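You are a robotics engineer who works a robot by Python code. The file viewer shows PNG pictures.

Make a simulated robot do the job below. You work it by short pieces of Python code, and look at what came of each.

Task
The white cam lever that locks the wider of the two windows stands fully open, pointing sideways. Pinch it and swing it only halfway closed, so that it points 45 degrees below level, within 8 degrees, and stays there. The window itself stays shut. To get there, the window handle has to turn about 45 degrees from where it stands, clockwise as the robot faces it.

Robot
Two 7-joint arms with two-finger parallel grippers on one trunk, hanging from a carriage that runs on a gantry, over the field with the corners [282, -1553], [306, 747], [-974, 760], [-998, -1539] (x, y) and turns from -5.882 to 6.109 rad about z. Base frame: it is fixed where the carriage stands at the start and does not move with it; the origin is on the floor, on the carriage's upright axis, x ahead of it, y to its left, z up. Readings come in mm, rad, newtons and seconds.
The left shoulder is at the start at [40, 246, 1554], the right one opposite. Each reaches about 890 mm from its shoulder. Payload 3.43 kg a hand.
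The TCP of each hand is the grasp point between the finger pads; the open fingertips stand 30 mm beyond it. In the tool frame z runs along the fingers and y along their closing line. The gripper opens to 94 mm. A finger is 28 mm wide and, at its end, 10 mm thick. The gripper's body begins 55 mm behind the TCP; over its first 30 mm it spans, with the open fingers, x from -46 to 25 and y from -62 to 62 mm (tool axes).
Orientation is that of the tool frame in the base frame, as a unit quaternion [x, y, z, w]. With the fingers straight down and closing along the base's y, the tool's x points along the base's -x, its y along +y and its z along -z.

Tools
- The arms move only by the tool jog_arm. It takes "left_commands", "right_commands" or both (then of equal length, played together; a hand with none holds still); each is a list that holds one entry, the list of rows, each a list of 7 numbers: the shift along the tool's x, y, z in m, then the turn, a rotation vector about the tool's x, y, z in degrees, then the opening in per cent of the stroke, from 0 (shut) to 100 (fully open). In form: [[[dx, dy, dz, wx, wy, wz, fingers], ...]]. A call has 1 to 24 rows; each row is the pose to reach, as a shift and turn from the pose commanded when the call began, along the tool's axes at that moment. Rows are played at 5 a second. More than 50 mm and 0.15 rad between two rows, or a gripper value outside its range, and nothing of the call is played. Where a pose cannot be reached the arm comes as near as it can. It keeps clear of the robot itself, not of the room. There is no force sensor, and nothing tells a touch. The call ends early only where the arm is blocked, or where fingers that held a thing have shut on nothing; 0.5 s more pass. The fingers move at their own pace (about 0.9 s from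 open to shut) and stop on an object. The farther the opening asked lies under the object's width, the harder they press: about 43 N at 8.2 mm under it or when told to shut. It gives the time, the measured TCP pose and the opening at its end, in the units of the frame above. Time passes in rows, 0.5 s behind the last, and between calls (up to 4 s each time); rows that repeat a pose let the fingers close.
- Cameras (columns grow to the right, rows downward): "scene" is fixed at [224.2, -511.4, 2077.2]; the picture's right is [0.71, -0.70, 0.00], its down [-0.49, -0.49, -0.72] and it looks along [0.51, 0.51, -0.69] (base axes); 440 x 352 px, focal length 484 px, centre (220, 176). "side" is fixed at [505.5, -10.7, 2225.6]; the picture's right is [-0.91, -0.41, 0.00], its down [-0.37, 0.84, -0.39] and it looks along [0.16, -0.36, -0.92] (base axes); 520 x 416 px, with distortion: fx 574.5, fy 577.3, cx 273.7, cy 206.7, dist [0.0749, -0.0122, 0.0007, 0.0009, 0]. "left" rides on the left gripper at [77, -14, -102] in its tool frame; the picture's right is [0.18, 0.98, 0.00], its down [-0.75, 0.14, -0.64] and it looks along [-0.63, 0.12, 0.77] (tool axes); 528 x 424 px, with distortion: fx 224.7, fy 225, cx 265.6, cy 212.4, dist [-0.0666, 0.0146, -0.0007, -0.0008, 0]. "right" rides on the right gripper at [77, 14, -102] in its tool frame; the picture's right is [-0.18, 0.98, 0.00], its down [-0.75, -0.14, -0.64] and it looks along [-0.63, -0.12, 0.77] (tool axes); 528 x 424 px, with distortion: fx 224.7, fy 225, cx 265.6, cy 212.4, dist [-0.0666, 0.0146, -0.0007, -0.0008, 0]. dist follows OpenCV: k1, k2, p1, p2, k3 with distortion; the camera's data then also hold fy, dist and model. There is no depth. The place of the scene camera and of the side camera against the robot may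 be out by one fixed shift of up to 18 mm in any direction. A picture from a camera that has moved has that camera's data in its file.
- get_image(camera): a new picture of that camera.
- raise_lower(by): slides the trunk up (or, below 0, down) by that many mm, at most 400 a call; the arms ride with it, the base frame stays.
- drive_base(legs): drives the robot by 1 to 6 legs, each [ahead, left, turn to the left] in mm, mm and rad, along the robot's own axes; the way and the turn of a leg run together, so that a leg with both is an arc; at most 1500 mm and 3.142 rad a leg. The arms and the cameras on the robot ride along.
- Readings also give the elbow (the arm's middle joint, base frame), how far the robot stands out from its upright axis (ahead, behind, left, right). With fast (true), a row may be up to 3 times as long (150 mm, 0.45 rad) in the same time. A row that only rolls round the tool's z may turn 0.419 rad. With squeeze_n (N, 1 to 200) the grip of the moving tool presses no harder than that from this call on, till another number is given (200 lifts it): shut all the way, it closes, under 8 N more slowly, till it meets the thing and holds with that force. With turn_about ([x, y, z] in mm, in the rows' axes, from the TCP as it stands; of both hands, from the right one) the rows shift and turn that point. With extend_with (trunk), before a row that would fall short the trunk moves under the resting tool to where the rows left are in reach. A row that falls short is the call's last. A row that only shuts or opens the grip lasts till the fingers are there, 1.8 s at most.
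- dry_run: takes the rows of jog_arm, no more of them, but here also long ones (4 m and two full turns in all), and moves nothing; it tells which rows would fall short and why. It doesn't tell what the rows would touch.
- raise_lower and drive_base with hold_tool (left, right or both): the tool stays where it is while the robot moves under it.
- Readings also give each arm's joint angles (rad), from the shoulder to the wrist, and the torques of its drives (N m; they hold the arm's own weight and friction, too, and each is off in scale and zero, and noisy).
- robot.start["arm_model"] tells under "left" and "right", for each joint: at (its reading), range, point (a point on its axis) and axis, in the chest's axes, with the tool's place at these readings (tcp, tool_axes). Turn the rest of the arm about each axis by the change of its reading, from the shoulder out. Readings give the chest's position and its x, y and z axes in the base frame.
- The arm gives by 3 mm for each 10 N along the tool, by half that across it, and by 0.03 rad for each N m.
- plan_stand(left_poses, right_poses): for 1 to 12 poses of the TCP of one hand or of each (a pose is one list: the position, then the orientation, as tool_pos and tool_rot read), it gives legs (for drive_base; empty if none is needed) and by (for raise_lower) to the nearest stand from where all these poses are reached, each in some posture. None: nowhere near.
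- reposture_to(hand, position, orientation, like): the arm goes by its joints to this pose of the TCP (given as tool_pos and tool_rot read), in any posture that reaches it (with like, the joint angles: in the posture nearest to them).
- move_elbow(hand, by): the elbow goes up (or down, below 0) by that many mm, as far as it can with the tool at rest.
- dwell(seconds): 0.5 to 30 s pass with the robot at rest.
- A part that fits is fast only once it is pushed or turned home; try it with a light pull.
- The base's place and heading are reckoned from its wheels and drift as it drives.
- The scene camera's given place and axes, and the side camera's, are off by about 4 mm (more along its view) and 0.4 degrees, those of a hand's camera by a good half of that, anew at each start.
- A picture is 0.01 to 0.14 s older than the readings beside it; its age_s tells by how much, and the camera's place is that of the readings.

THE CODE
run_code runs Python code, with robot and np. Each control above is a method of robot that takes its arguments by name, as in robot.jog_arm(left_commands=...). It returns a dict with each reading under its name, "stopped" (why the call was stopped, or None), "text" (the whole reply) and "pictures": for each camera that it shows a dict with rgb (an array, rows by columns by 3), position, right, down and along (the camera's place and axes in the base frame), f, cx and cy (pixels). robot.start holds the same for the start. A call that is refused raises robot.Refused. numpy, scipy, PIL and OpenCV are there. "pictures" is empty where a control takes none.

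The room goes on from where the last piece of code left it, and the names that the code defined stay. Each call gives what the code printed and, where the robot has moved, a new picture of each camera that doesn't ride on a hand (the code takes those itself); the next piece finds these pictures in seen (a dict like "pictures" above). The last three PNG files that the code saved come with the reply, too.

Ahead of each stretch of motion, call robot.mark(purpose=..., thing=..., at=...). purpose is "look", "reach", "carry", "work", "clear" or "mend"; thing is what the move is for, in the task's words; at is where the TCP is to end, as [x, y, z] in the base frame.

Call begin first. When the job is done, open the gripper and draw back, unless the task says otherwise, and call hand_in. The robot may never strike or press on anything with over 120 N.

Request:
begin()

```text
The code runs in /workdir/runs/start0.
t: 0.0
left_tool_pos: [460.8, 34.6, 1682.7]
left_tool_rot: [0.0, 1.0, 0.0, 0.0]
left_width: 94.4
left_joint angles: [2.777, -0.192, -2.477, 1.185, -1.367, 1.491, 2.459]
left_joint torques: [14.82, 8.1, 0.65, -9.58, -0.09, 0.06, -0.24]
left_elbow: [180.7, 162.2, 1850.9]
right_tool_pos: [358.0, -293.1, 1000.3]
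right_tool_rot: [0.0, 1.0, 0.0, 0.0]
right_width: 94.1
right_joint angles: [0.26, 0.763, -0.665, 1.651, -1.349, -0.796, 1.943]
right_joint torques: [11.65, 6.96, 5.95, 5.11, 0.02, -0.08, 0.01]
right_elbow: [133.4, -467.5, 1310.6]
trunk travel left (down, up): [-707.0, 74.0]
robot x, y, heading: [-1.8, -2.5, -0.0]
stands out: [516.0, 94.0, 313.0, 550.0]
chest position: [0.3, -0.4, 1554.1]
chest axes: [[1.0, 0.0, 0.0], [0.0, 1.0, 0.0], [0.0, 0.0, 1.0]]
at 0 s; pictures: scene, side
```

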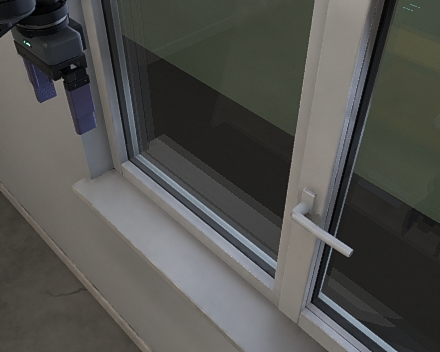

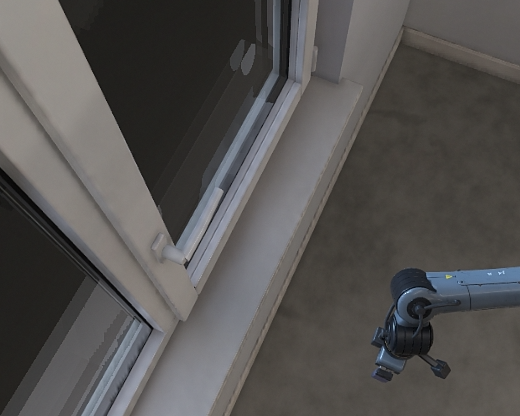

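```python
import cv2, json
from PIL import Image
st=robot.start
print(st.keys())
print(st['arm_model'])
P={}
for c in ['scene','side','left','right']:
    r=robot.get_image(camera=c)
    p=r['pictures'][c]; P[c]=p
    print(c,{k:v for k,v in p.items() if k!='rgb'})
def save(p,name,s=3,box=None):
    im=p['rgb'] if isinstance(p,dict) else p
    if box: im=im[box[1]:box[3],box[0]:box[2]]
    Image.fromarray(cv2.resize(np.ascontiguousarray(im),None,fx=s,fy=s,interpolation=cv2.INTER_CUBIC)).save(name)
save(P['scene'],'a.png');save(P['side'],'b.png')
save(np.hstack([P['left']['rgb'],P['right']['rgb']]),'c.png',1.5)
```

```text
dict_keys(['stopped', 'text', 't', 'left_tool_pos', 'left_tool_rot', 'left_width', 'left_joint angles', 'left_joint torques', 'left_elbow', 'right_tool_pos', 'right_tool_rot', 'right_width', 'right_joint angles', 'right_joint torques', 'right_elbow', 'trunk travel left (down, up)', 'robot x, y, heading', 'stands out', 'chest position', 'chest axes', 'pictures', 'arm_model'])
{'left': {'at': [2.77682, -0.19199, -2.47749, 1.18438, -1.36677, 1.48964, 2.45882], 'range': [[-1.15192, 2.96706], [-0.40143, 2.56563], [-2.56563, 2.56563], [0.03491, 2.51327], [-1.46608, 1.46608], [-2.00713, 2.00713], [-3.00197, 3.00197]], 'point': [[40.0, 173.2, 0.0], [40.0, 246.2, 0.0], [75.6, 226.8, 93.2], [180.3, 162.6, 298.5], [401.5, -14.8, 325.0], [461.9, 34.4, 318.7], [461.9, 34.4, 263.7]], 'axis': [[0.0, -1.0, 0.0], [-0.9342, 0.0, 0.3567], [-0.3501, 0.1908, -0.9171], [0.6294, 0.773, -0.0795], [-0.0629, -0.0513, -0.9967], [-0.6309, 0.7758, -0.0001], [0.0001, 0.0002, 1.0]], 'slides': [False, False, False, False, False, False, False], 'tcp': [461.9, 34.4, 128.7], 'tool_axes': [[-1.0, 0.0, 0.0001], [0.0, 1.0, -0.0002], [-0.0001, -0.0002, -1.0]]}, 'right': {'at': [0.2597, 0.76184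, -0.66567, 1.65038, -1.34896, -0.79535, 1.94203], 'range': [[-1.15192, 2.96706], [-0.40143, 2.56563], [-2.56563, 2.56563], [0.03491, 2.51327], [-1.46608, 1.46608], [-2.00713, 2.00713], [-3.00197, 3.00197]], 'point': [[40.0, -173.2, 0.0], [40.0, -246.2, 0.0], [58.9, -316.3, -71.1], [130.1, -466.1, -243.5], [379.3, -344.9, -309.3], [359.0, -292.9, -364.0], [359.1, -292.9, -419.0]], 'axis': [[0.0, -1.0, 0.0], [-0.9665, 0.0, -0.2568], [0.1858, -0.6903, -0.6993], [0.4574, -0.5691, 0.6833], [0.2543, -0.6526, -0.7137], [0.9318, 0.3628, 0.0003], [0.0005, -0.0005, -1.0]], 'slides': [False, False, False, False, False, False, False], 'tcp': [359.1, -293.0, -554.0], 'tool_axes': [[-1.0, -0.0001, -0.0005], [-0.0001, 1.0, -0.0005], [0.0005, -0.0005, -1.0]]}}
scene {'position': array([ 224.2, -511.4, 2077.2]), 'right': array([ 0.7112, -0.703 ,  0.    ]), 'down': array([-0.4853, -0.491 , -0.7235]), 'along': array([ 0.5086,  0.5146, -0.6903]), 'f': 483.6, 'cx': 220.0, 'cy': 176.0, 'age_s': 0.027}
side {'position': array([ 505.5,  -10.7, 2225.6]), 'right': array([-0.9138, -0.4062,  0.    ]), 'down': array([-0.3739,  0.8409, -0.3912]), 'along': array([ 0.1589, -0.3575, -0.9203]), 'f': 574.5, 'cx': 273.7, 'cy': 206.7, 'fy': 577.3, 'dist': array([ 0.0749, -0.0122,  0.0007,  0.0009,  0.    ]), 'model': 'radial', 'age_s': 0.041}
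left {'position': array([ 384.6,   19.3, 1785.2]), 'right': array([-0.1829,  0.9831, -0.001 ]), 'down': array([0.7542, 0.141 , 0.6412]), 'along': array([ 0.6306,  0.1165, -0.7674]), 'f': 224.7, 'cx': 265.6, 'cy': 212.4, 'fy': 225.0, 'dist': array([-0.0666,  0.0146, -0.0007, -0.0008,  0.    ]), 'model': 'radial', 'age_s': 0.042}
right {'position': array([ 282.5, -278.9, 1101.4]), 'right': array([0.1837, 0.9829, 0.    ]), 'down': array([ 0.7536, -0.1408,  0.642 ]), 'along': array([ 0.6311, -0.118 , -0.7666]), 'f': 224.7, 'cx': 265.6, 'cy': 212.4, 'fy': 225.0, 'dist': array([-0.0666,  0.0146, -0.0007, -0.0008,  0.    ]), 'model': 'radial', 'age_s': 0.029}
at 0 s; pictures: a.png, b.png, c.png
```

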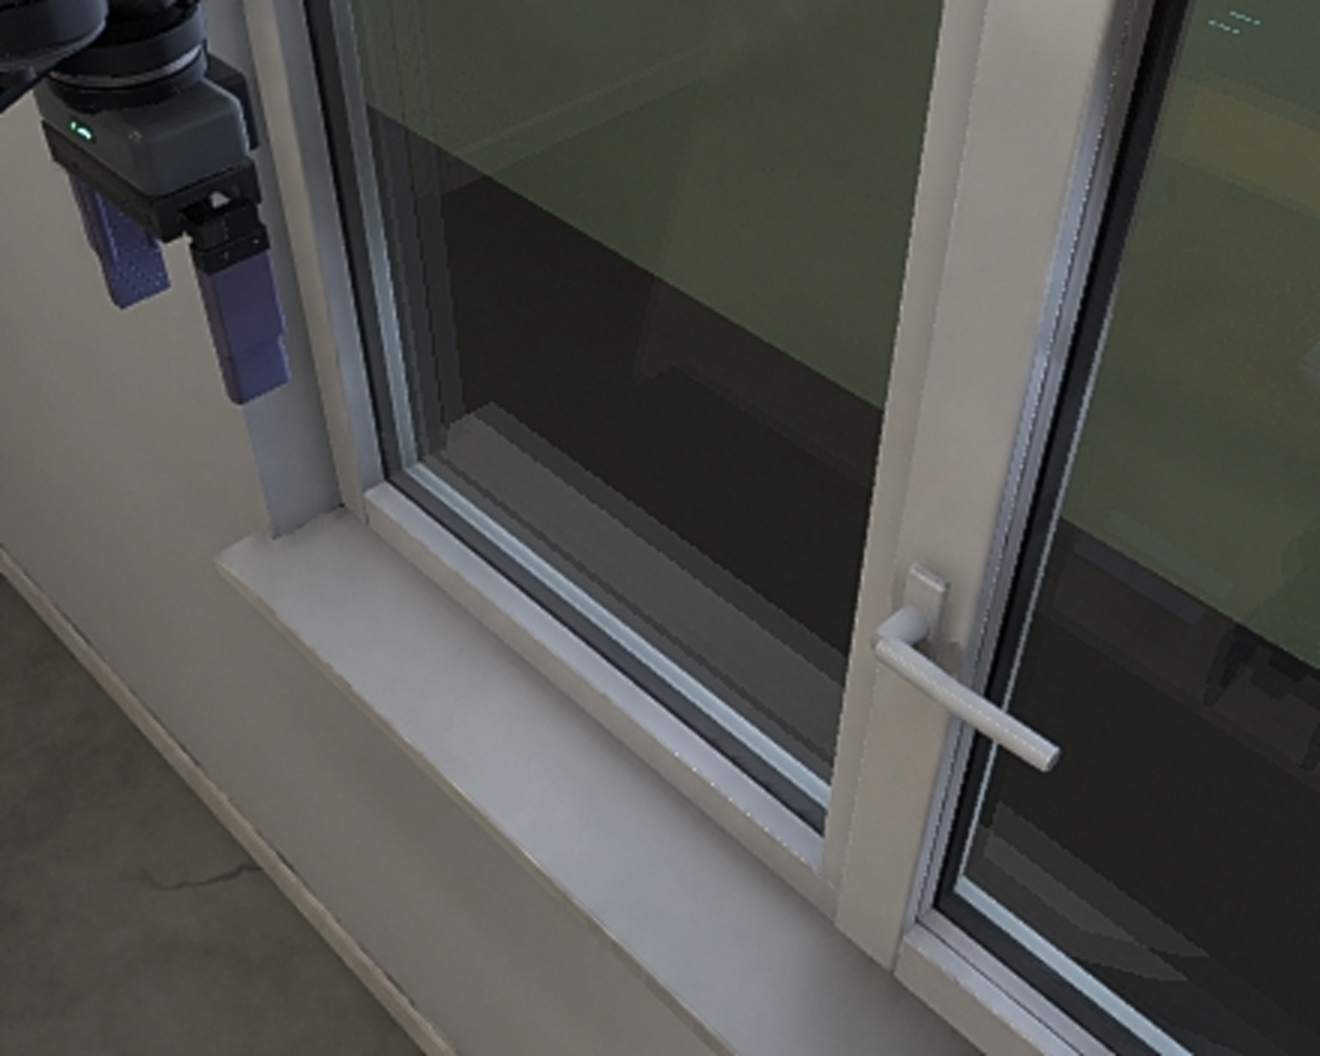

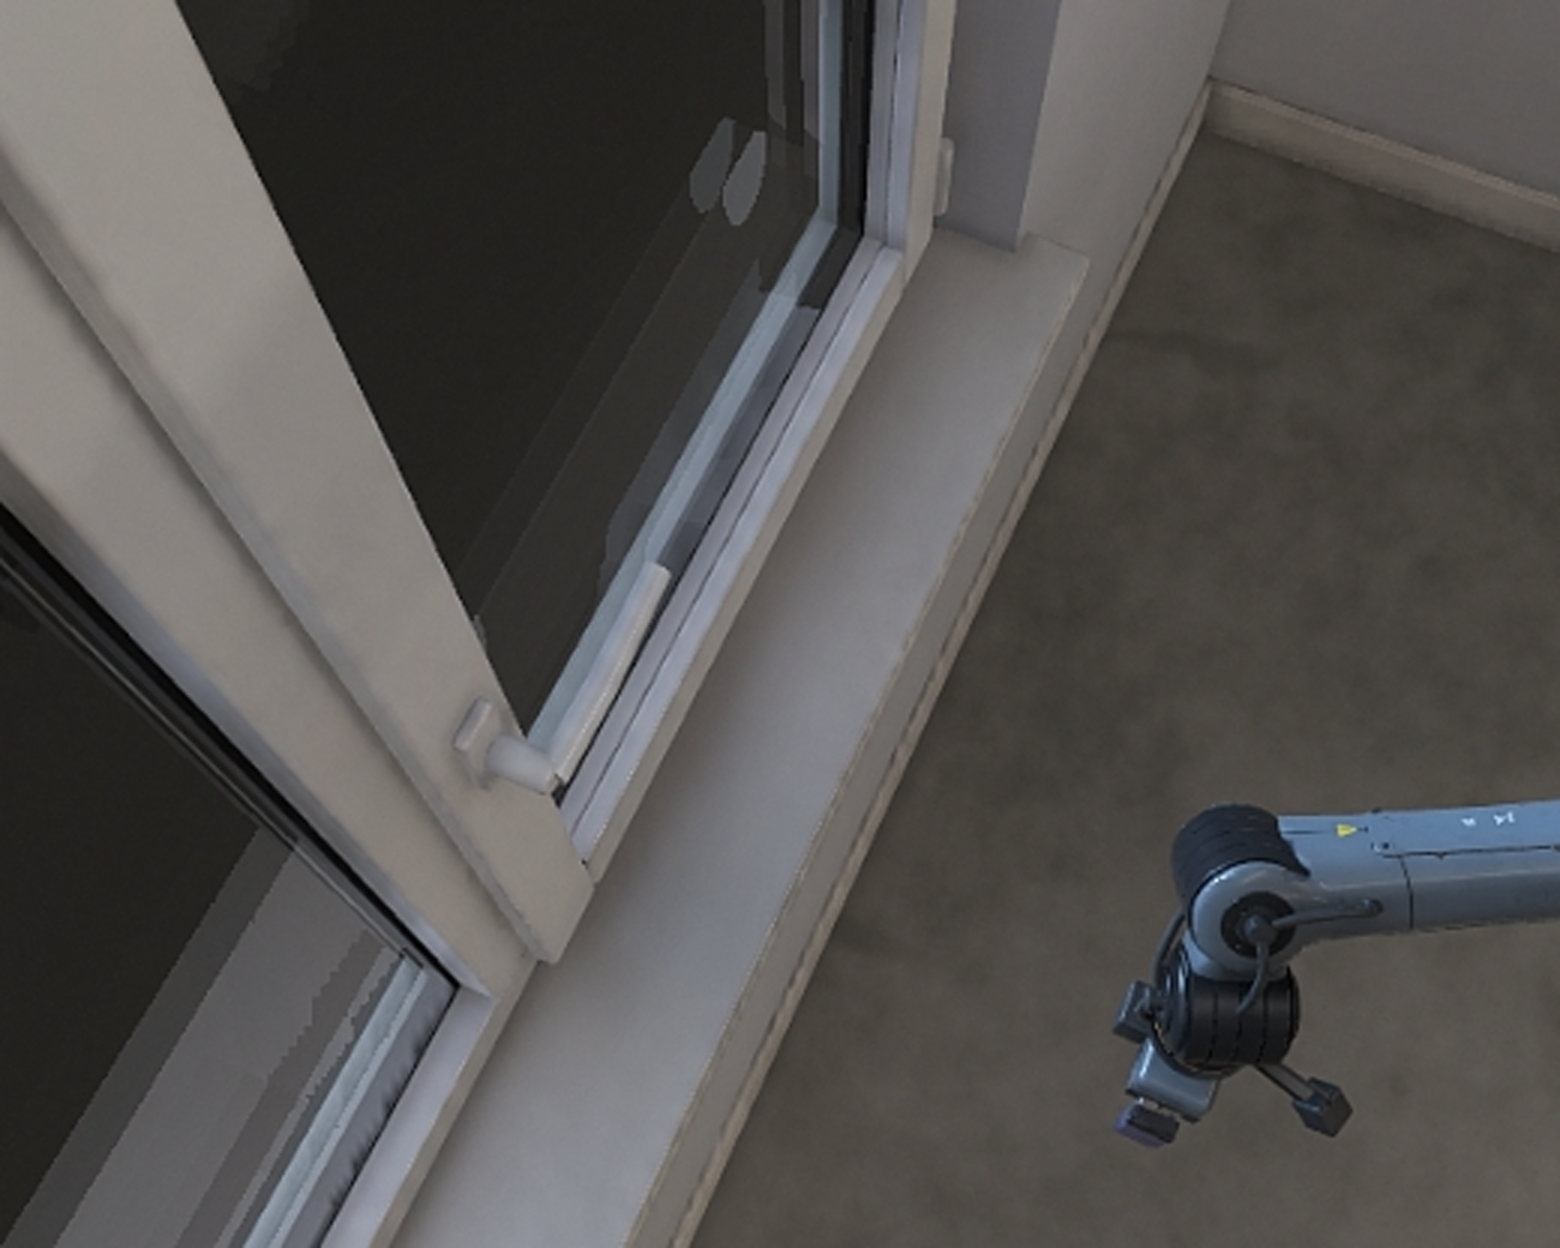

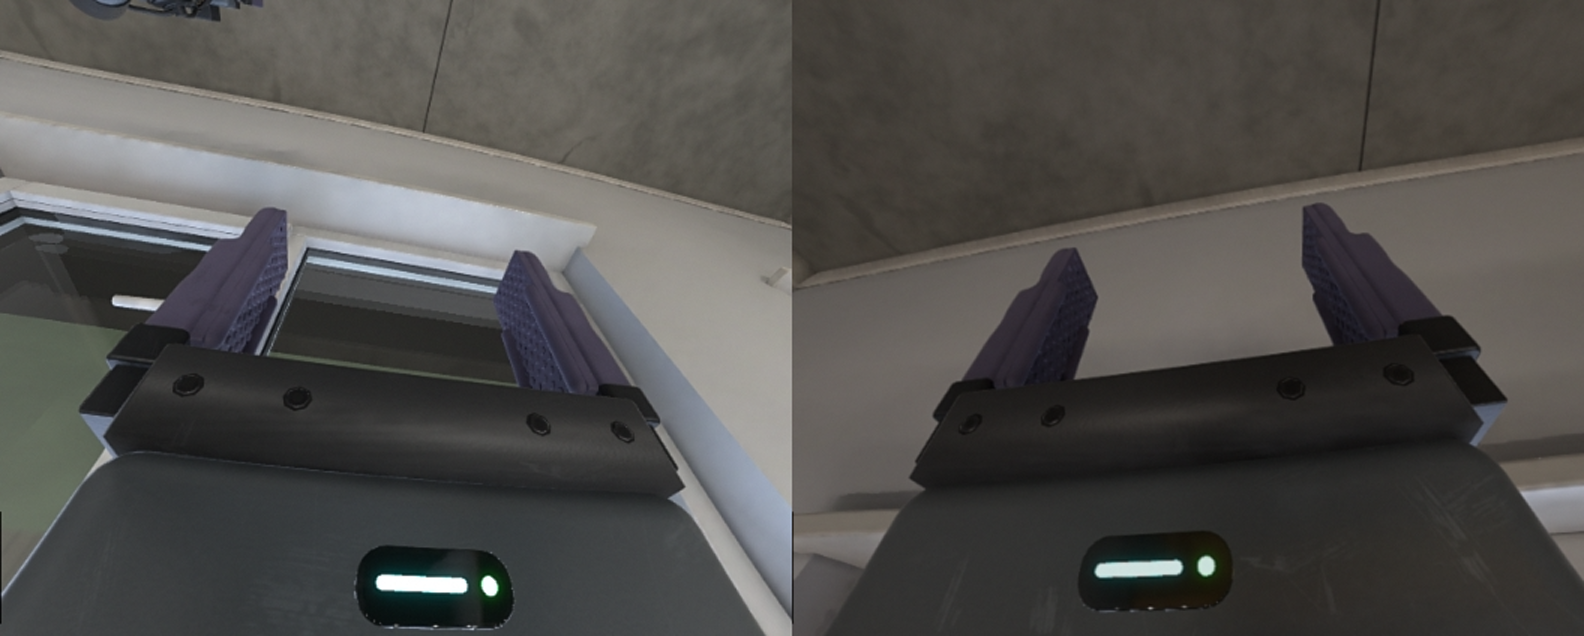

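```python
def avg(c,n=6):
    ims=[]
    for i in range(n):
        p=robot.get_image(camera=c)['pictures'][c]; ims.append(p['rgb'].astype(float))
    p=dict(p); p['rgb']=np.mean(ims,0).round().astype(np.uint8); return p
for c in P: P[c]=avg(c)
def zoom(p,name,box,s=12,gain=1.5,pts=None):
    im=p['rgb'][box[1]:box[3],box[0]:box[2]].astype(float)
    im=np.clip(im*gain,0,255).astype(np.uint8)
    im=cv2.resize(im,None,fx=s,fy=s,interpolation=cv2.INTER_CUBIC)
    for x in range((box[0]+9)//10*10,box[2],10):
        X=int((x-box[0]+.5)*s); cv2.line(im,(X,0),(X,10),(255,255,0),1); cv2.putText(im,str(x),(X-12,24),0,.4,(255,255,0))
    for y in range((box[1]+9)//10*10,box[3],10):
        Y=int((y-box[1]+.5)*s); cv2.line(im,(0,Y),(10,Y),(255,255,0),1); cv2.putText(im,str(y),(12,Y+4),0,.4,(255,255,0))
    if pts is not None:
        for q in pts:
            cv2.circle(im,(int((q[0]-box[0]+.5)*s),int((q[1]-box[1]+.5)*s)),3,(255,0,0),-1)
    Image.fromarray(im).save(name)
zoom(P['scene'],'a.png',(280,175,370,270))
zoom(P['side'],'b.png',(140,175,240,280))
zoom(P['left'],'c.png',(0,100,528,330),3,1.2)
```

```text
at 0 s; pictures: a.png, b.png, c.png
```

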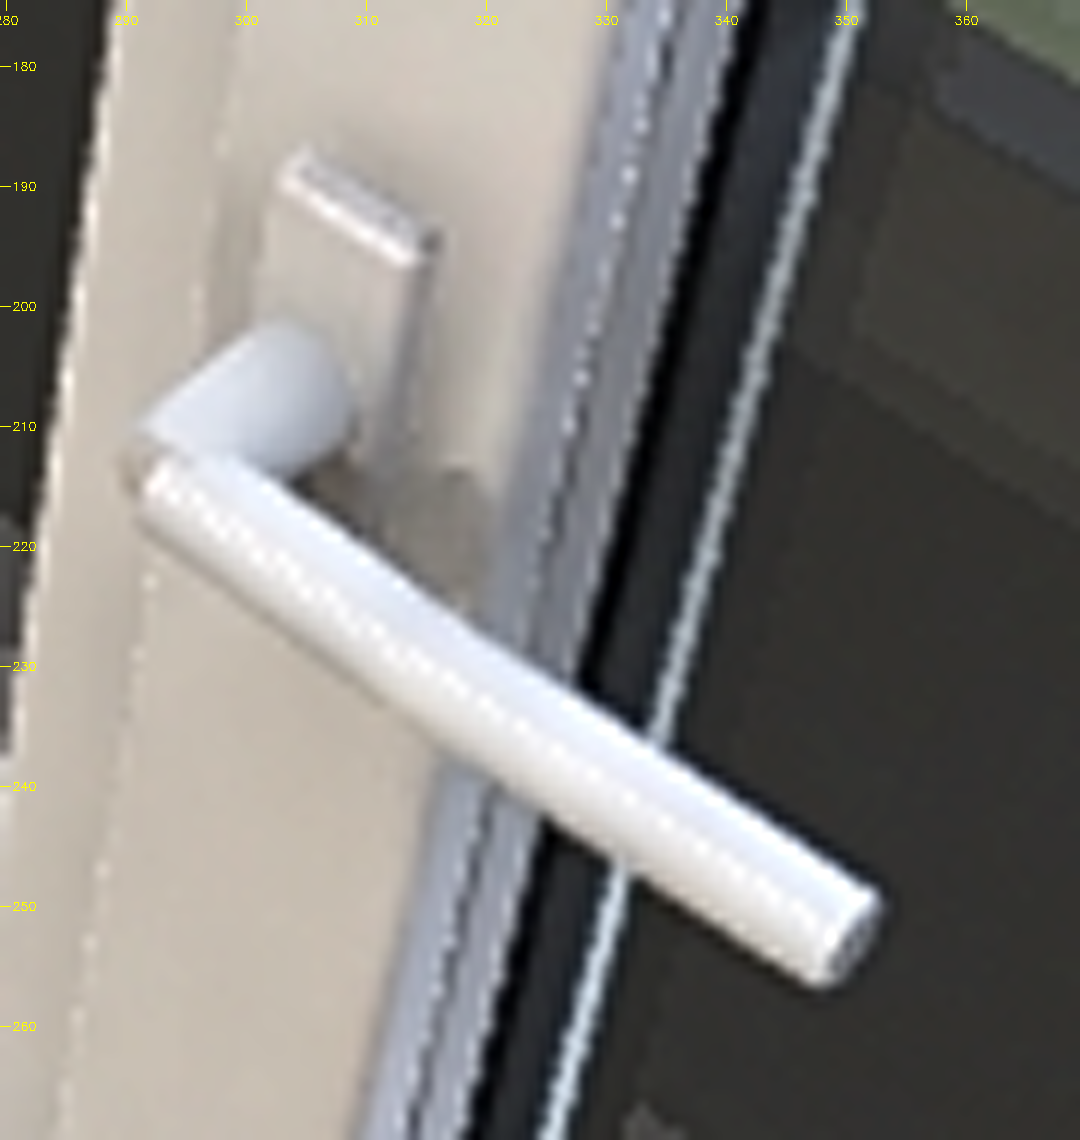

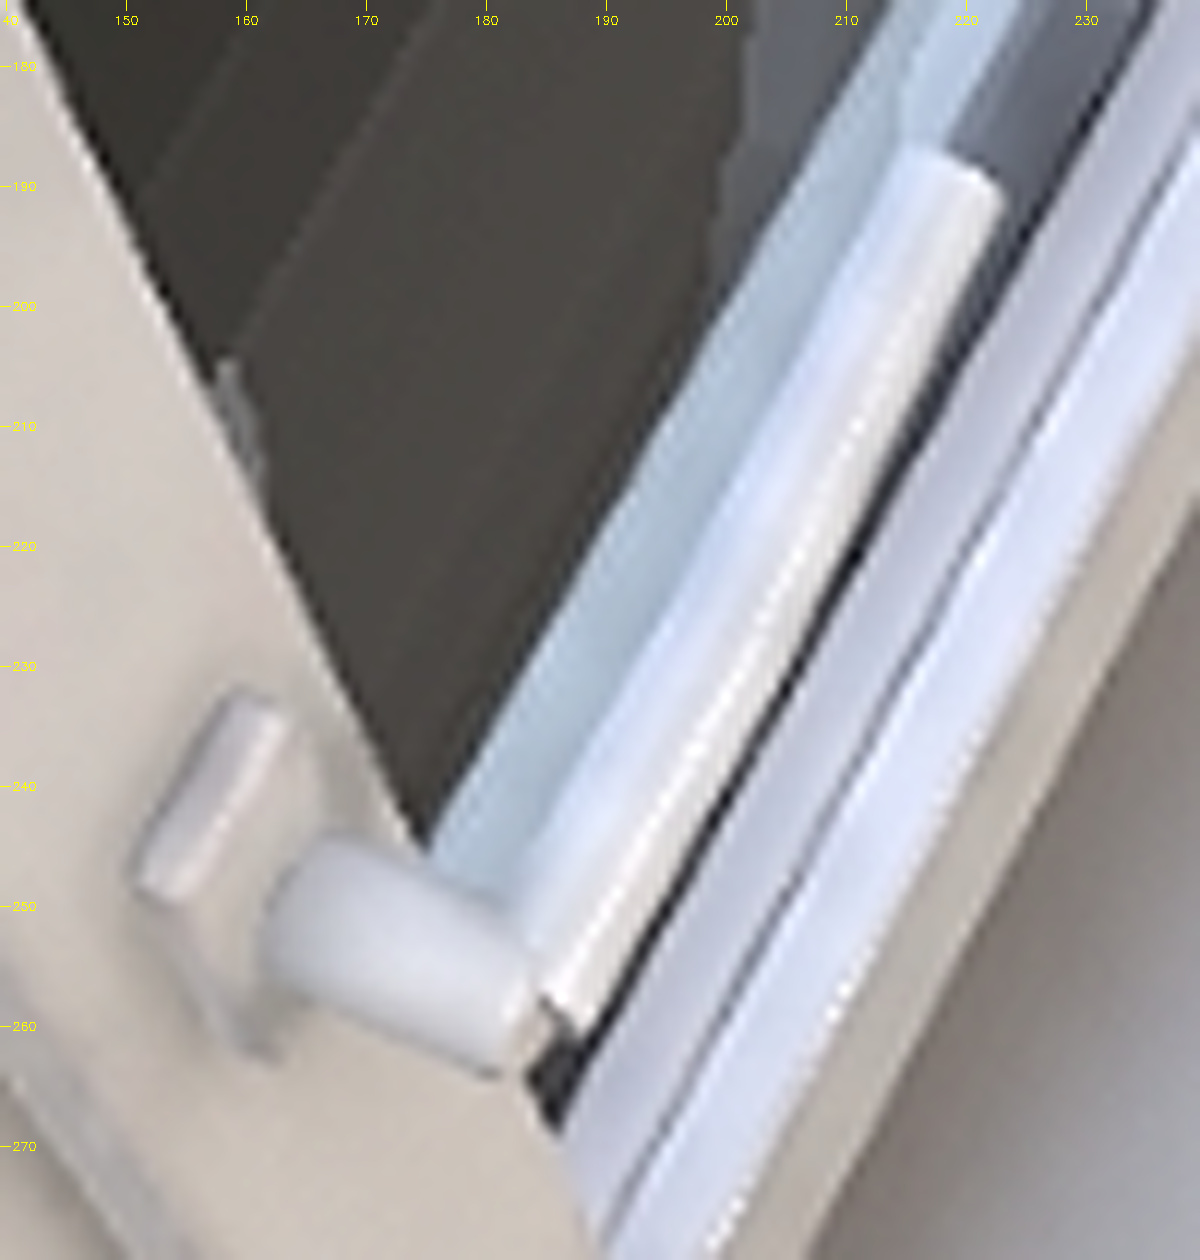

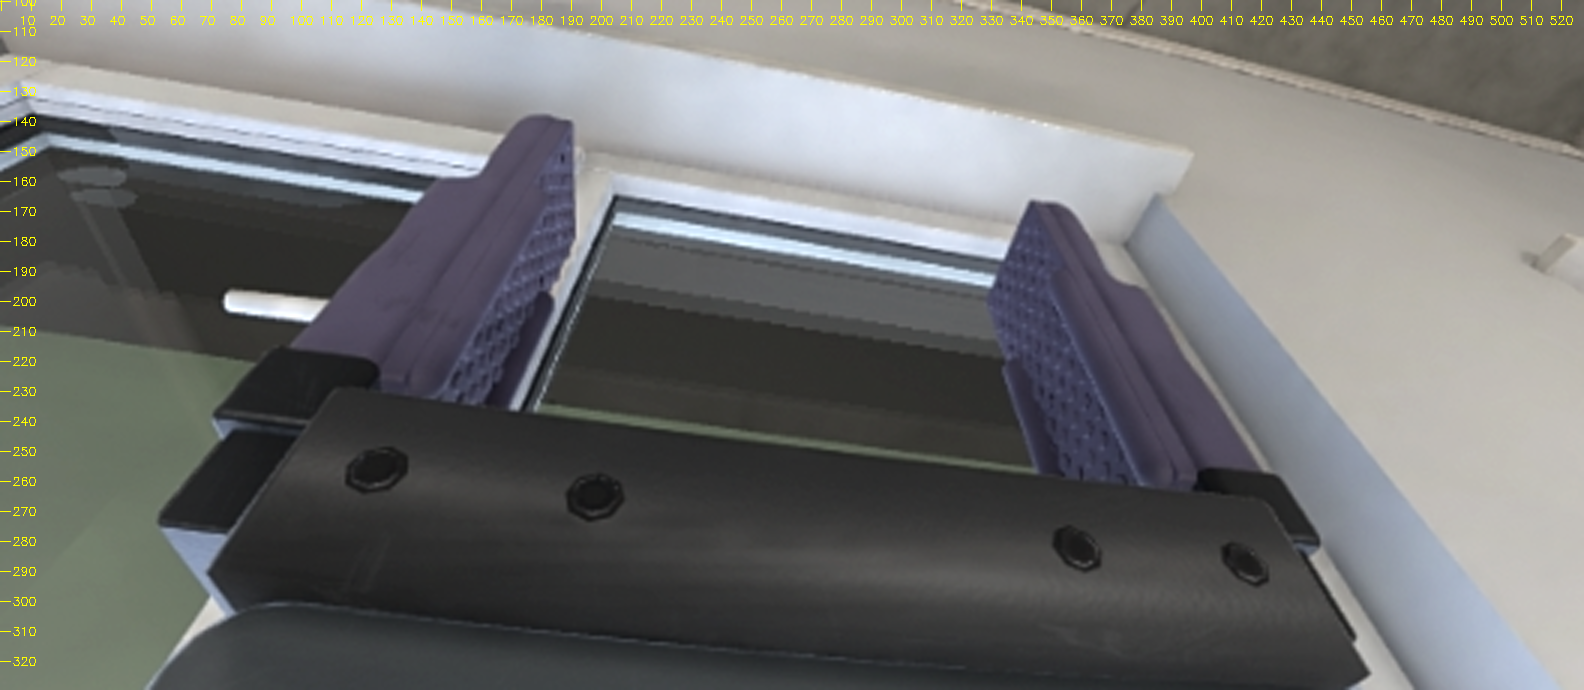

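```python
from scipy.spatial.transform import Rotation as Rot
np.set_printoptions(precision=2,suppress=True,linewidth=150)
def KD(p):
    return np.array([[p['f'],0,p['cx']],[0,p.get('fy',p['f']),p['cy']],[0,0,1.]]), np.array(p.get('dist',np.zeros(5)),float)
def ray(p,uv):
    K,D=KD(p); n=cv2.undistortPointsIter(np.array([[uv]],float),K,D,None,None,(3,100,1e-9))[0,0]
    d=n[0]*p['right']+n[1]*p['down']+p['along']; return np.array(p['position'],float),d/np.linalg.norm(d)
def proj(p,X):
    K,D=KD(p); R=np.array([p['right'],p['down'],p['along']]); Xc=(np.atleast_2d(X)-p['position'])@R.T
    return cv2.projectPoints(Xc.astype(float),np.zeros(3),np.zeros(3),K,D)[0][:,0]
def tri(*obs):
    A=np.zeros((3,3));b=np.zeros(3);rs=[ray(p,uv) for p,uv in obs]
    for o,d in rs: M=np.eye(3)-np.outer(d,d);A+=M;b+=M@o
    X=np.linalg.solve(A,b); return X,np.array([np.linalg.norm(np.cross(X-o,d)) for o,d in rs])
def onplane(p,uv,ax,v):
    o,d=ray(p,uv); return o+d*(v-o[ax])/d[ax]
S,D_,L=P['scene'],P['side'],P['left']
print('tip',tri((S,(350.3,252.6)),(D_,(218.8,189))))
print('tip3',tri((S,(350.3,252.6)),(D_,(218.8,189)),(L,(75,200))))
print('root',tri((S,(293.5,214)),(D_,(184.5,258.5))))
print('neck base',tri((S,(304,207)),(D_,(165.5,250.5))))
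print('plate TL',tri((S,(303,189.5)),(D_,(154.5,249.5))))
print('plate TR',tri((S,(313.5,196.5)),(D_,(163,234.5))))
print('sash bottom left',tri((S,(836/3,915/3)),(D_,(553/3,962/3))))
print('left pane BR',tri((S,(821/3,868/3)),(D_,(495/3,996/3))))
print('left pane BR',tri((S,(821/3,868/3)),(D_,(495/3,996/3)),(L,(203,157))))
print('sash pane BL',tri((S,(902/3,943/3)),(D_,(590/3,866/3))))
```

```text
tip (array([ 730.32, -312.27, 1426.58]), array([2.12, 2.12]))
tip3 (array([ 724.75, -314.78, 1429.57]), array([2.37, 6.84, 8.29]))
root (array([ 726.51, -192.36, 1430.45]), array([1.44, 1.44]))
neck base (array([ 758.27, -192.71, 1425.37]), array([2.13, 2.13]))
plate TL (array([ 763.16, -180.7 , 1458.4 ]), array([1.38, 1.38]))
plate TR (array([ 762.64, -204.92, 1458.65]), array([1.62, 1.62]))
sash bottom left (array([ 772.61, -162.79, 1041.46]), array([2.8, 2.8]))
left pane BR (array([ 797.01, -126.22, 1043.36]), array([3.29, 3.29]))
left pane BR (array([ 790.24, -130.27, 1046.66]), array([ 4.05,  9.01, 11.72]))
sash pane BL (array([ 771.9 , -226.01, 1076.01]), array([2.83, 2.83]))
at 0 s; pictures: none, as the robot has not moved
```

```python
print('left pane BL',onplane(S,(366/3,492/3),2,1043),onplane(S,(821/3,868/3),2,1043))
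print('sash pane',onplane(D_,(590/3,866/3),2,1076),onplane(D_,(901/3,252/3),2,1076))
for z in (1010,):
  print('sill edge side',onplane(D_,(1087/3,260/3),2,z),onplane(D_,(635/3,1240/3),2,z))
  print('sill edge scene',onplane(S,(217/3,560/3),2,z),onplane(S,(733/3,1052/3),2,z))
  print('sill edge left',onplane(L,(397,150),2,z),onplane(L,(180,109),2,z))
R_=P['right']
print('skirting',onplane(R_,((830-792)/1.5,268/1.5),2,0),onplane(R_,((1560-792)/1.5,141/1.5),2,0))
def q_from(z,y):
    z=np.array(z,float);y=np.array(y,float);x=np.cross(y,z);return Rot.from_matrix(np.array([x,y,z]).T)
hub=np.array([727,-192.5,1427.])
for hand in ['left','right']:
  for ysign in (1,-1):
    R0=q_from([1,0,0],[0,0,ysign])
    poses=[]
    for a,back in [(0,100),(0,0),(22,0),(45,0),(45,100)]:
        T=Rot.from_rotvec([np.radians(a),0,0])
        pos=hub+T.apply([-back-10,-75,0]); poses.append(list(pos)+list((T*R0).as_quat()))
    r=robot.plan_stand(**{hand+'_poses':poses})
    print(hand,ysign,R0.as_matrix()[:,0],r['text'] if isinstance(r,dict) else r)
print(np.array(poses))
```

```text
left pane BL [ 803.36  518.03 1043.  ] [ 794.06 -124.69 1043.  ]
sash pane [ 774.37 -227.65 1076.  ] [ 774.48 -771.81 1076.  ]
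sill edge side [ 644.6  -870.78 1010.  ] [ 648.14  -29.31 1010.  ]
sill edge scene [ 648.4   574.19 1010.  ] [ 638.14 -172.84 1010.  ]
sill edge left [ 633.99  563.78 1010.  ] [ 637.02 -221.76 1010.  ]
skirting [  666.49 -1817.45     0.  ] [693.8  817.83   0.  ]
left 1 [0. 1. 0.] legs: [[75.0, -150.0, 0.0]]
by: 0.0
left -1 [ 0. -1.  0.] legs: [[75.0, -75.0, 0.0], [0.0, 0.0, -0.262]]
by: 0.0
right 1 [0. 1. 0.] legs: []
by: 0.0
right -1 [ 0. -1.  0.] legs: []
by: 0.0
[[ 617.   -267.5  1427.      0.5    -0.5     0.5    -0.5 ]
 [ 717.   -267.5  1427.      0.5    -0.5     0.5    -0.5 ]
 [ 717.   -262.04 1398.9     0.4    -0.59    0.4    -0.59]
 [ 717.   -245.53 1373.97    0.27   -0.65    0.27   -0.65]
 [ 617.   -245.53 1373.97    0.27   -0.65    0.27   -0.65]]
at 0 s; pictures: scene, side
```

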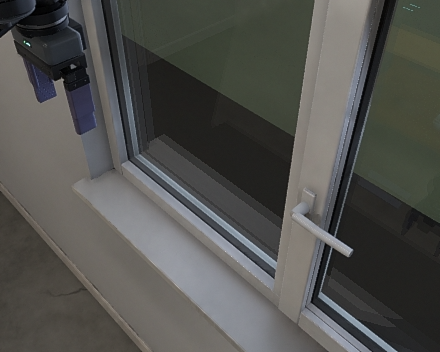

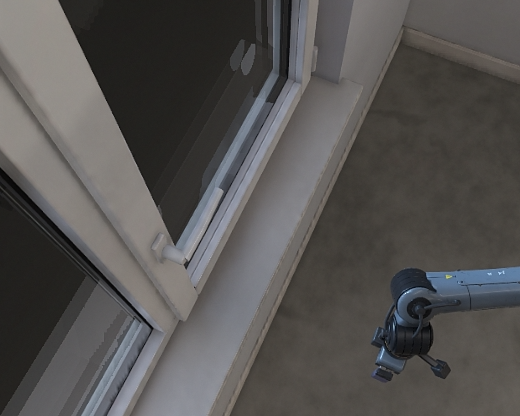

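```python
n=np.array([1,-0.0104,0]);n/=np.linalg.norm(n); tv=np.cross([0,0,1],n)
cur_p=np.array(st['right_tool_pos']);cur_R=Rot.from_quat(st['right_tool_rot'])
def row(p0,R0,p,R,g):
    return list(R0.inv().apply(np.array(p)-p0)/1000)+list(np.degrees((R0.inv()*R).as_rotvec()))+[g]
hub=np.array([724,-193,1428.])
for ys in (1,-1):
    R0=q_from(n,[0,0,ys])
    rows=[]
    for a,back in [(0,100),(0,0),(22,0),(45,0),(45,120)]:
        T=Rot.from_rotvec(np.radians(a)*n)
        rows.append(row(cur_p,cur_R,hub+T.apply(-back*n-75*tv),T*R0,60))
    r=robot.dry_run(right_commands=[[list(map(float,x)) for x in rows]])
    print(ys,r['text'])
zoom(P['left'],'a.png',(400,100,528,330),5,1.2)
zoom(P['right'],'b.png',(0,0,528,424),2,1.5)
```

```text
1 every row is in reach
-1 right hand would fall short: row 1 (row 1: joint 3 at its end (1 is at the shoulder); short by 94.0 mm and 0.384 rad; another posture of the arm reaches the last pose; with extend_with the robot looks for a place from which the rows are in reach)
at 0 s; pictures: scene, side, a.png, b.png
```

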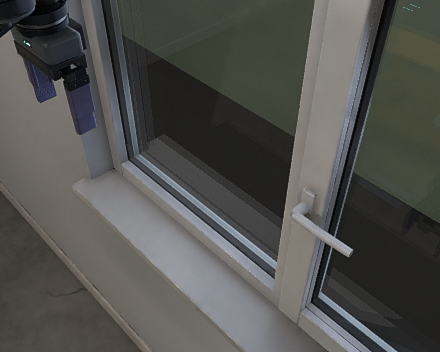

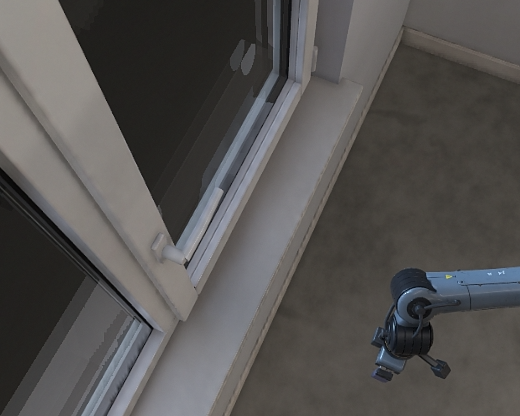

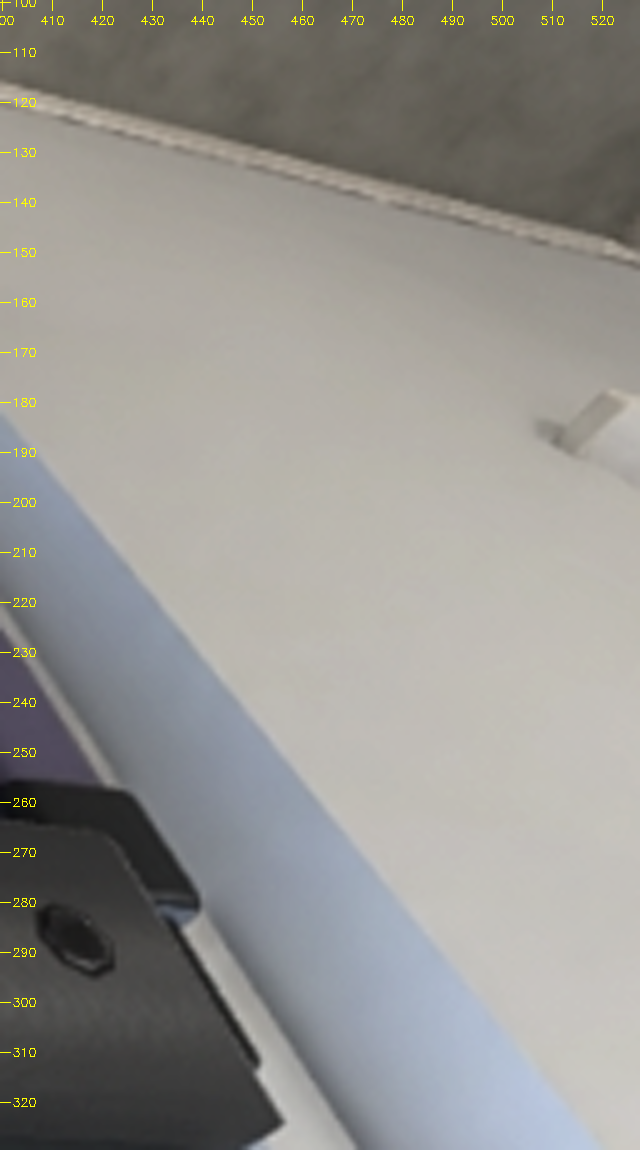

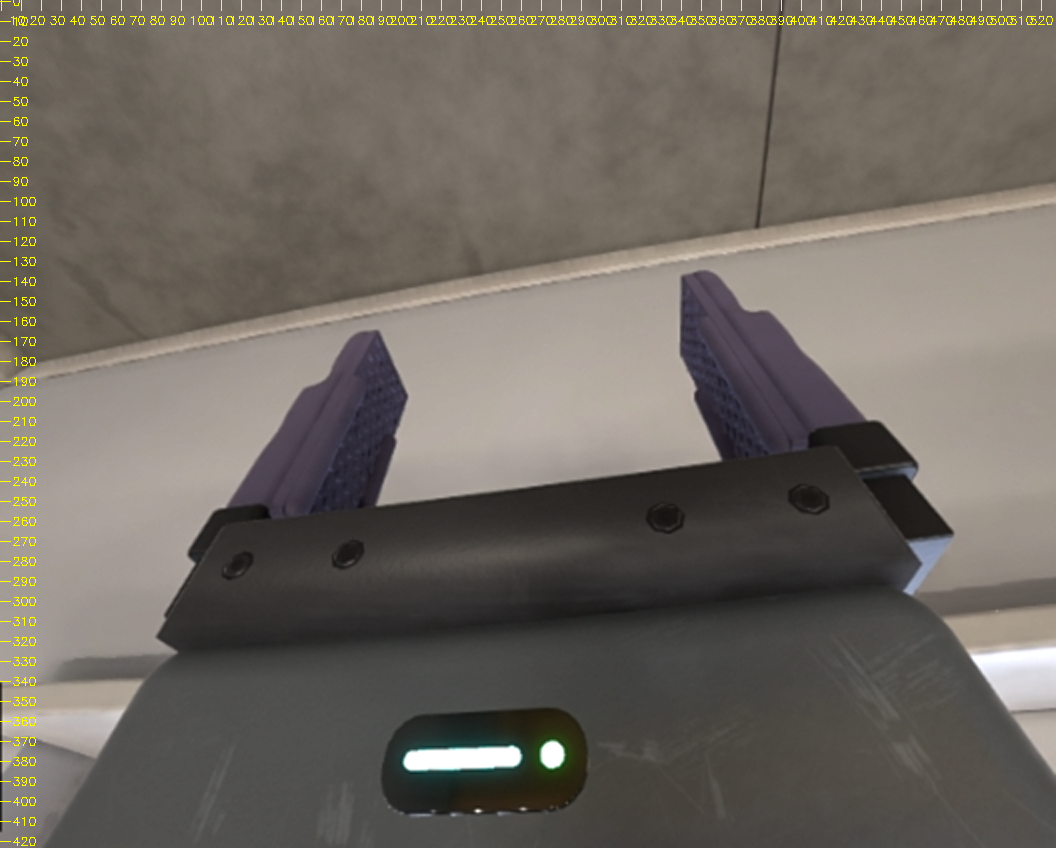

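```python
s2=onplane(L,(511,189),0,700);corner=onplane(L,(523,148),0,700)
print('other sill start',s2,'corner',corner, onplane(L,(523,148),2,40))
def prof(N,ramp=0.22):
    t=(np.arange(N)+.5)/N; v=np.minimum(1,np.minimum(t,1-t)/ramp); v=np.sin(v*np.pi/2); return np.cumsum(v)/v.sum()
RG=q_from(n,[0,0,1])
pre=hub-90*n-78*tv
rv=(cur_R.inv()*RG).as_rotvec()
rows=[[float(x) for x in row(cur_p,cur_R,cur_p+(pre-cur_p)*s,cur_R*Rot.from_rotvec(rv*s),100-40*s)] for s in prof(18)]
print(np.abs(np.diff(np.r_[0,prof(18)])).max()*np.linalg.norm(rv))
d=robot.dry_run(right_commands=[rows]);print(d['text'])
if 'every row is in reach' in d['text'] and corner[1]-s2[1]<1400:
    robot.mark(purpose='reach',thing='white cam lever of the wider window',at=[float(x) for x in hub-78*tv])
    r=robot.jog_arm(right_commands=[rows]);print(r['text'])
    cmd_p,cmd_R=pre.copy(),RG
    H1=avg('right',3);save(H1,'a.png',2.5)
```

```text
other sill start [ 700.   1203.35  991.13] corner [ 700.   2361.18   28.4 ] [ 697.92 2345.73   40.  ]
0.13858821401425994
every row is in reach
t: 4.1
left_tool_pos: [460.8, 34.5, 1682.7]
left_tool_rot: [0.0, 1.0, 0.0, 0.0]
left_width: 94.4
left_joint angles: [2.777, -0.192, -2.477, 1.185, -1.367, 1.491, 2.459]
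left_joint torques: [15.24, 8.57, 1.08, -9.2, -0.11, 0.08, -0.19]
left_elbow: [180.7, 162.2, 1850.9]
right_tool_pos: [636.4, -270.5, 1427.4]
right_tool_rot: [0.504, 0.498, 0.496, 0.501]
right_width: 57.0
right_joint angles: [0.271, 0.501, -0.295, 2.016, 0.213, -0.681, 1.993]
right_joint torques: [14.51, 4.71, 5.63, 7.37, 0.85, 0.69, 0.07]
right_elbow: [152.1, -402.4, 1271.0]
right joints allow a turn about the tool's z of: [1.396, -5.76]
trunk travel left (down, up): [-707.0, 74.0]
robot x, y, heading: [-1.8, -2.5, -0.0]
stands out: [667.0, 94.0, 313.0, 478.0]
chest position: [0.3, -0.4, 1554.1]
chest axes: [[1.0, 0.0, 0.0], [0.0, 1.0, 0.0], [0.0, 0.0, 1.0]]
at 4 s; pictures: scene, side, a.png
```

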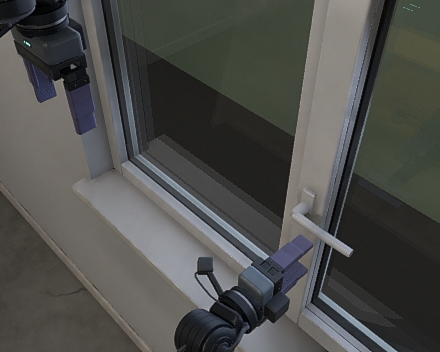

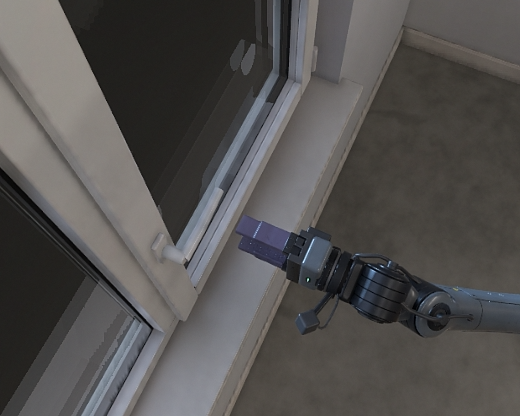

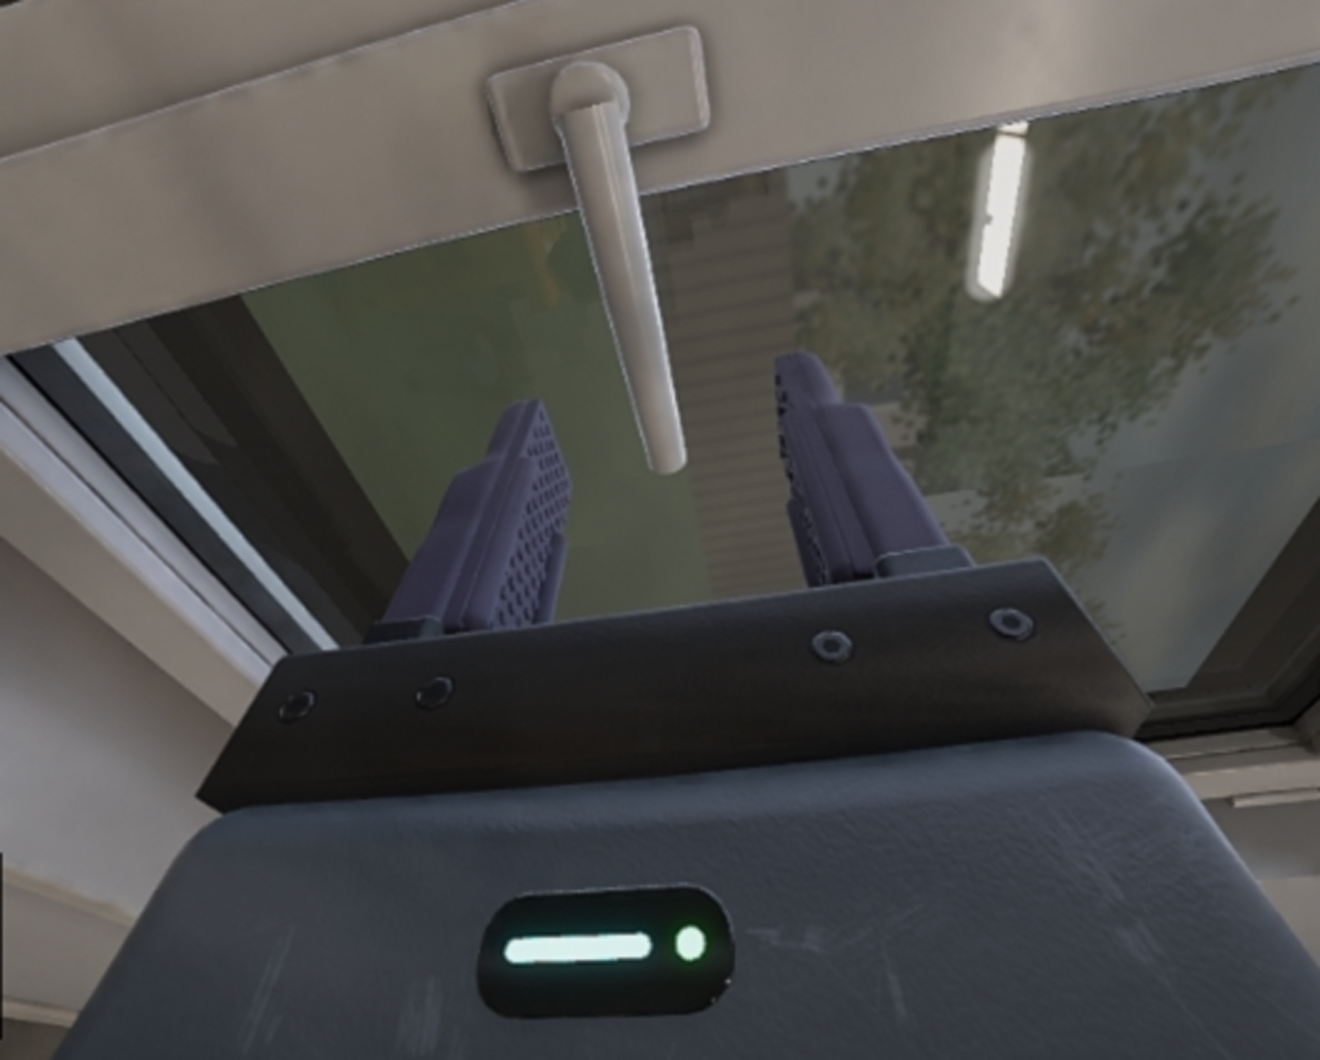

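```python
S1,D1=avg('scene',3),avg('side',3)
tp=np.array(r['right_tool_pos']);tR=Rot.from_quat(r['right_tool_rot'])
tips=np.array([tp+tR.apply([sx*14,sy*28.5,30]) for sx in(1,-1) for sy in (1,-1)]+[tp+tR.apply([sx*14,38.5,30]) for sx in(1,-1)])
zoom(S1,'a.png',(260,220,330,300),12,1.8,proj(S1,tips))
zoom(D1,'b.png',(225,200,305,275),12,1.8,proj(D1,tips))
print(proj(S1,tips),proj(D1,tips))
pts=np.array([[730.3,-312.3,1426.6],[726.5,-192.4,1430.5],[758.3,-192.7,1425.4],[763.2,-180.7,1458.4],[762.6,-204.9,1458.6]])
zoom(H1,'c.png',(180,0,300,200),6,1.4,proj(H1,pts))
print({k:v for k,v in H1.items() if k!='rgb'})
```

```text
[[303.63 243.7 ]
 [299.51 264.73]
 [317.43 253.71]
 [312.56 274.64]
 [304.4  239.79]
 [318.33 249.81]] [[240.63 230.51]
 [242.76 243.92]
 [249.08 213.97]
 [250.69 228.2 ]
 [240.23 227.98]
 [248.78 211.29]]
{'position': array([ 535.7, -191.4, 1442.4]), 'right': array([ 0.  , -0.18,  0.98]), 'down': array([-0.65, -0.75, -0.14]), 'along': array([ 0.76, -0.64, -0.12]), 'f': 224.7, 'cx': 265.6, 'cy': 212.4, 'fy': 225.0, 'dist': array([-0.07,  0.01, -0.  , -0.  ,  0.  ]), 'model': 'radial', 'age_s': 0.039}
at 4 s; pictures: a.png, b.png, c.png
```

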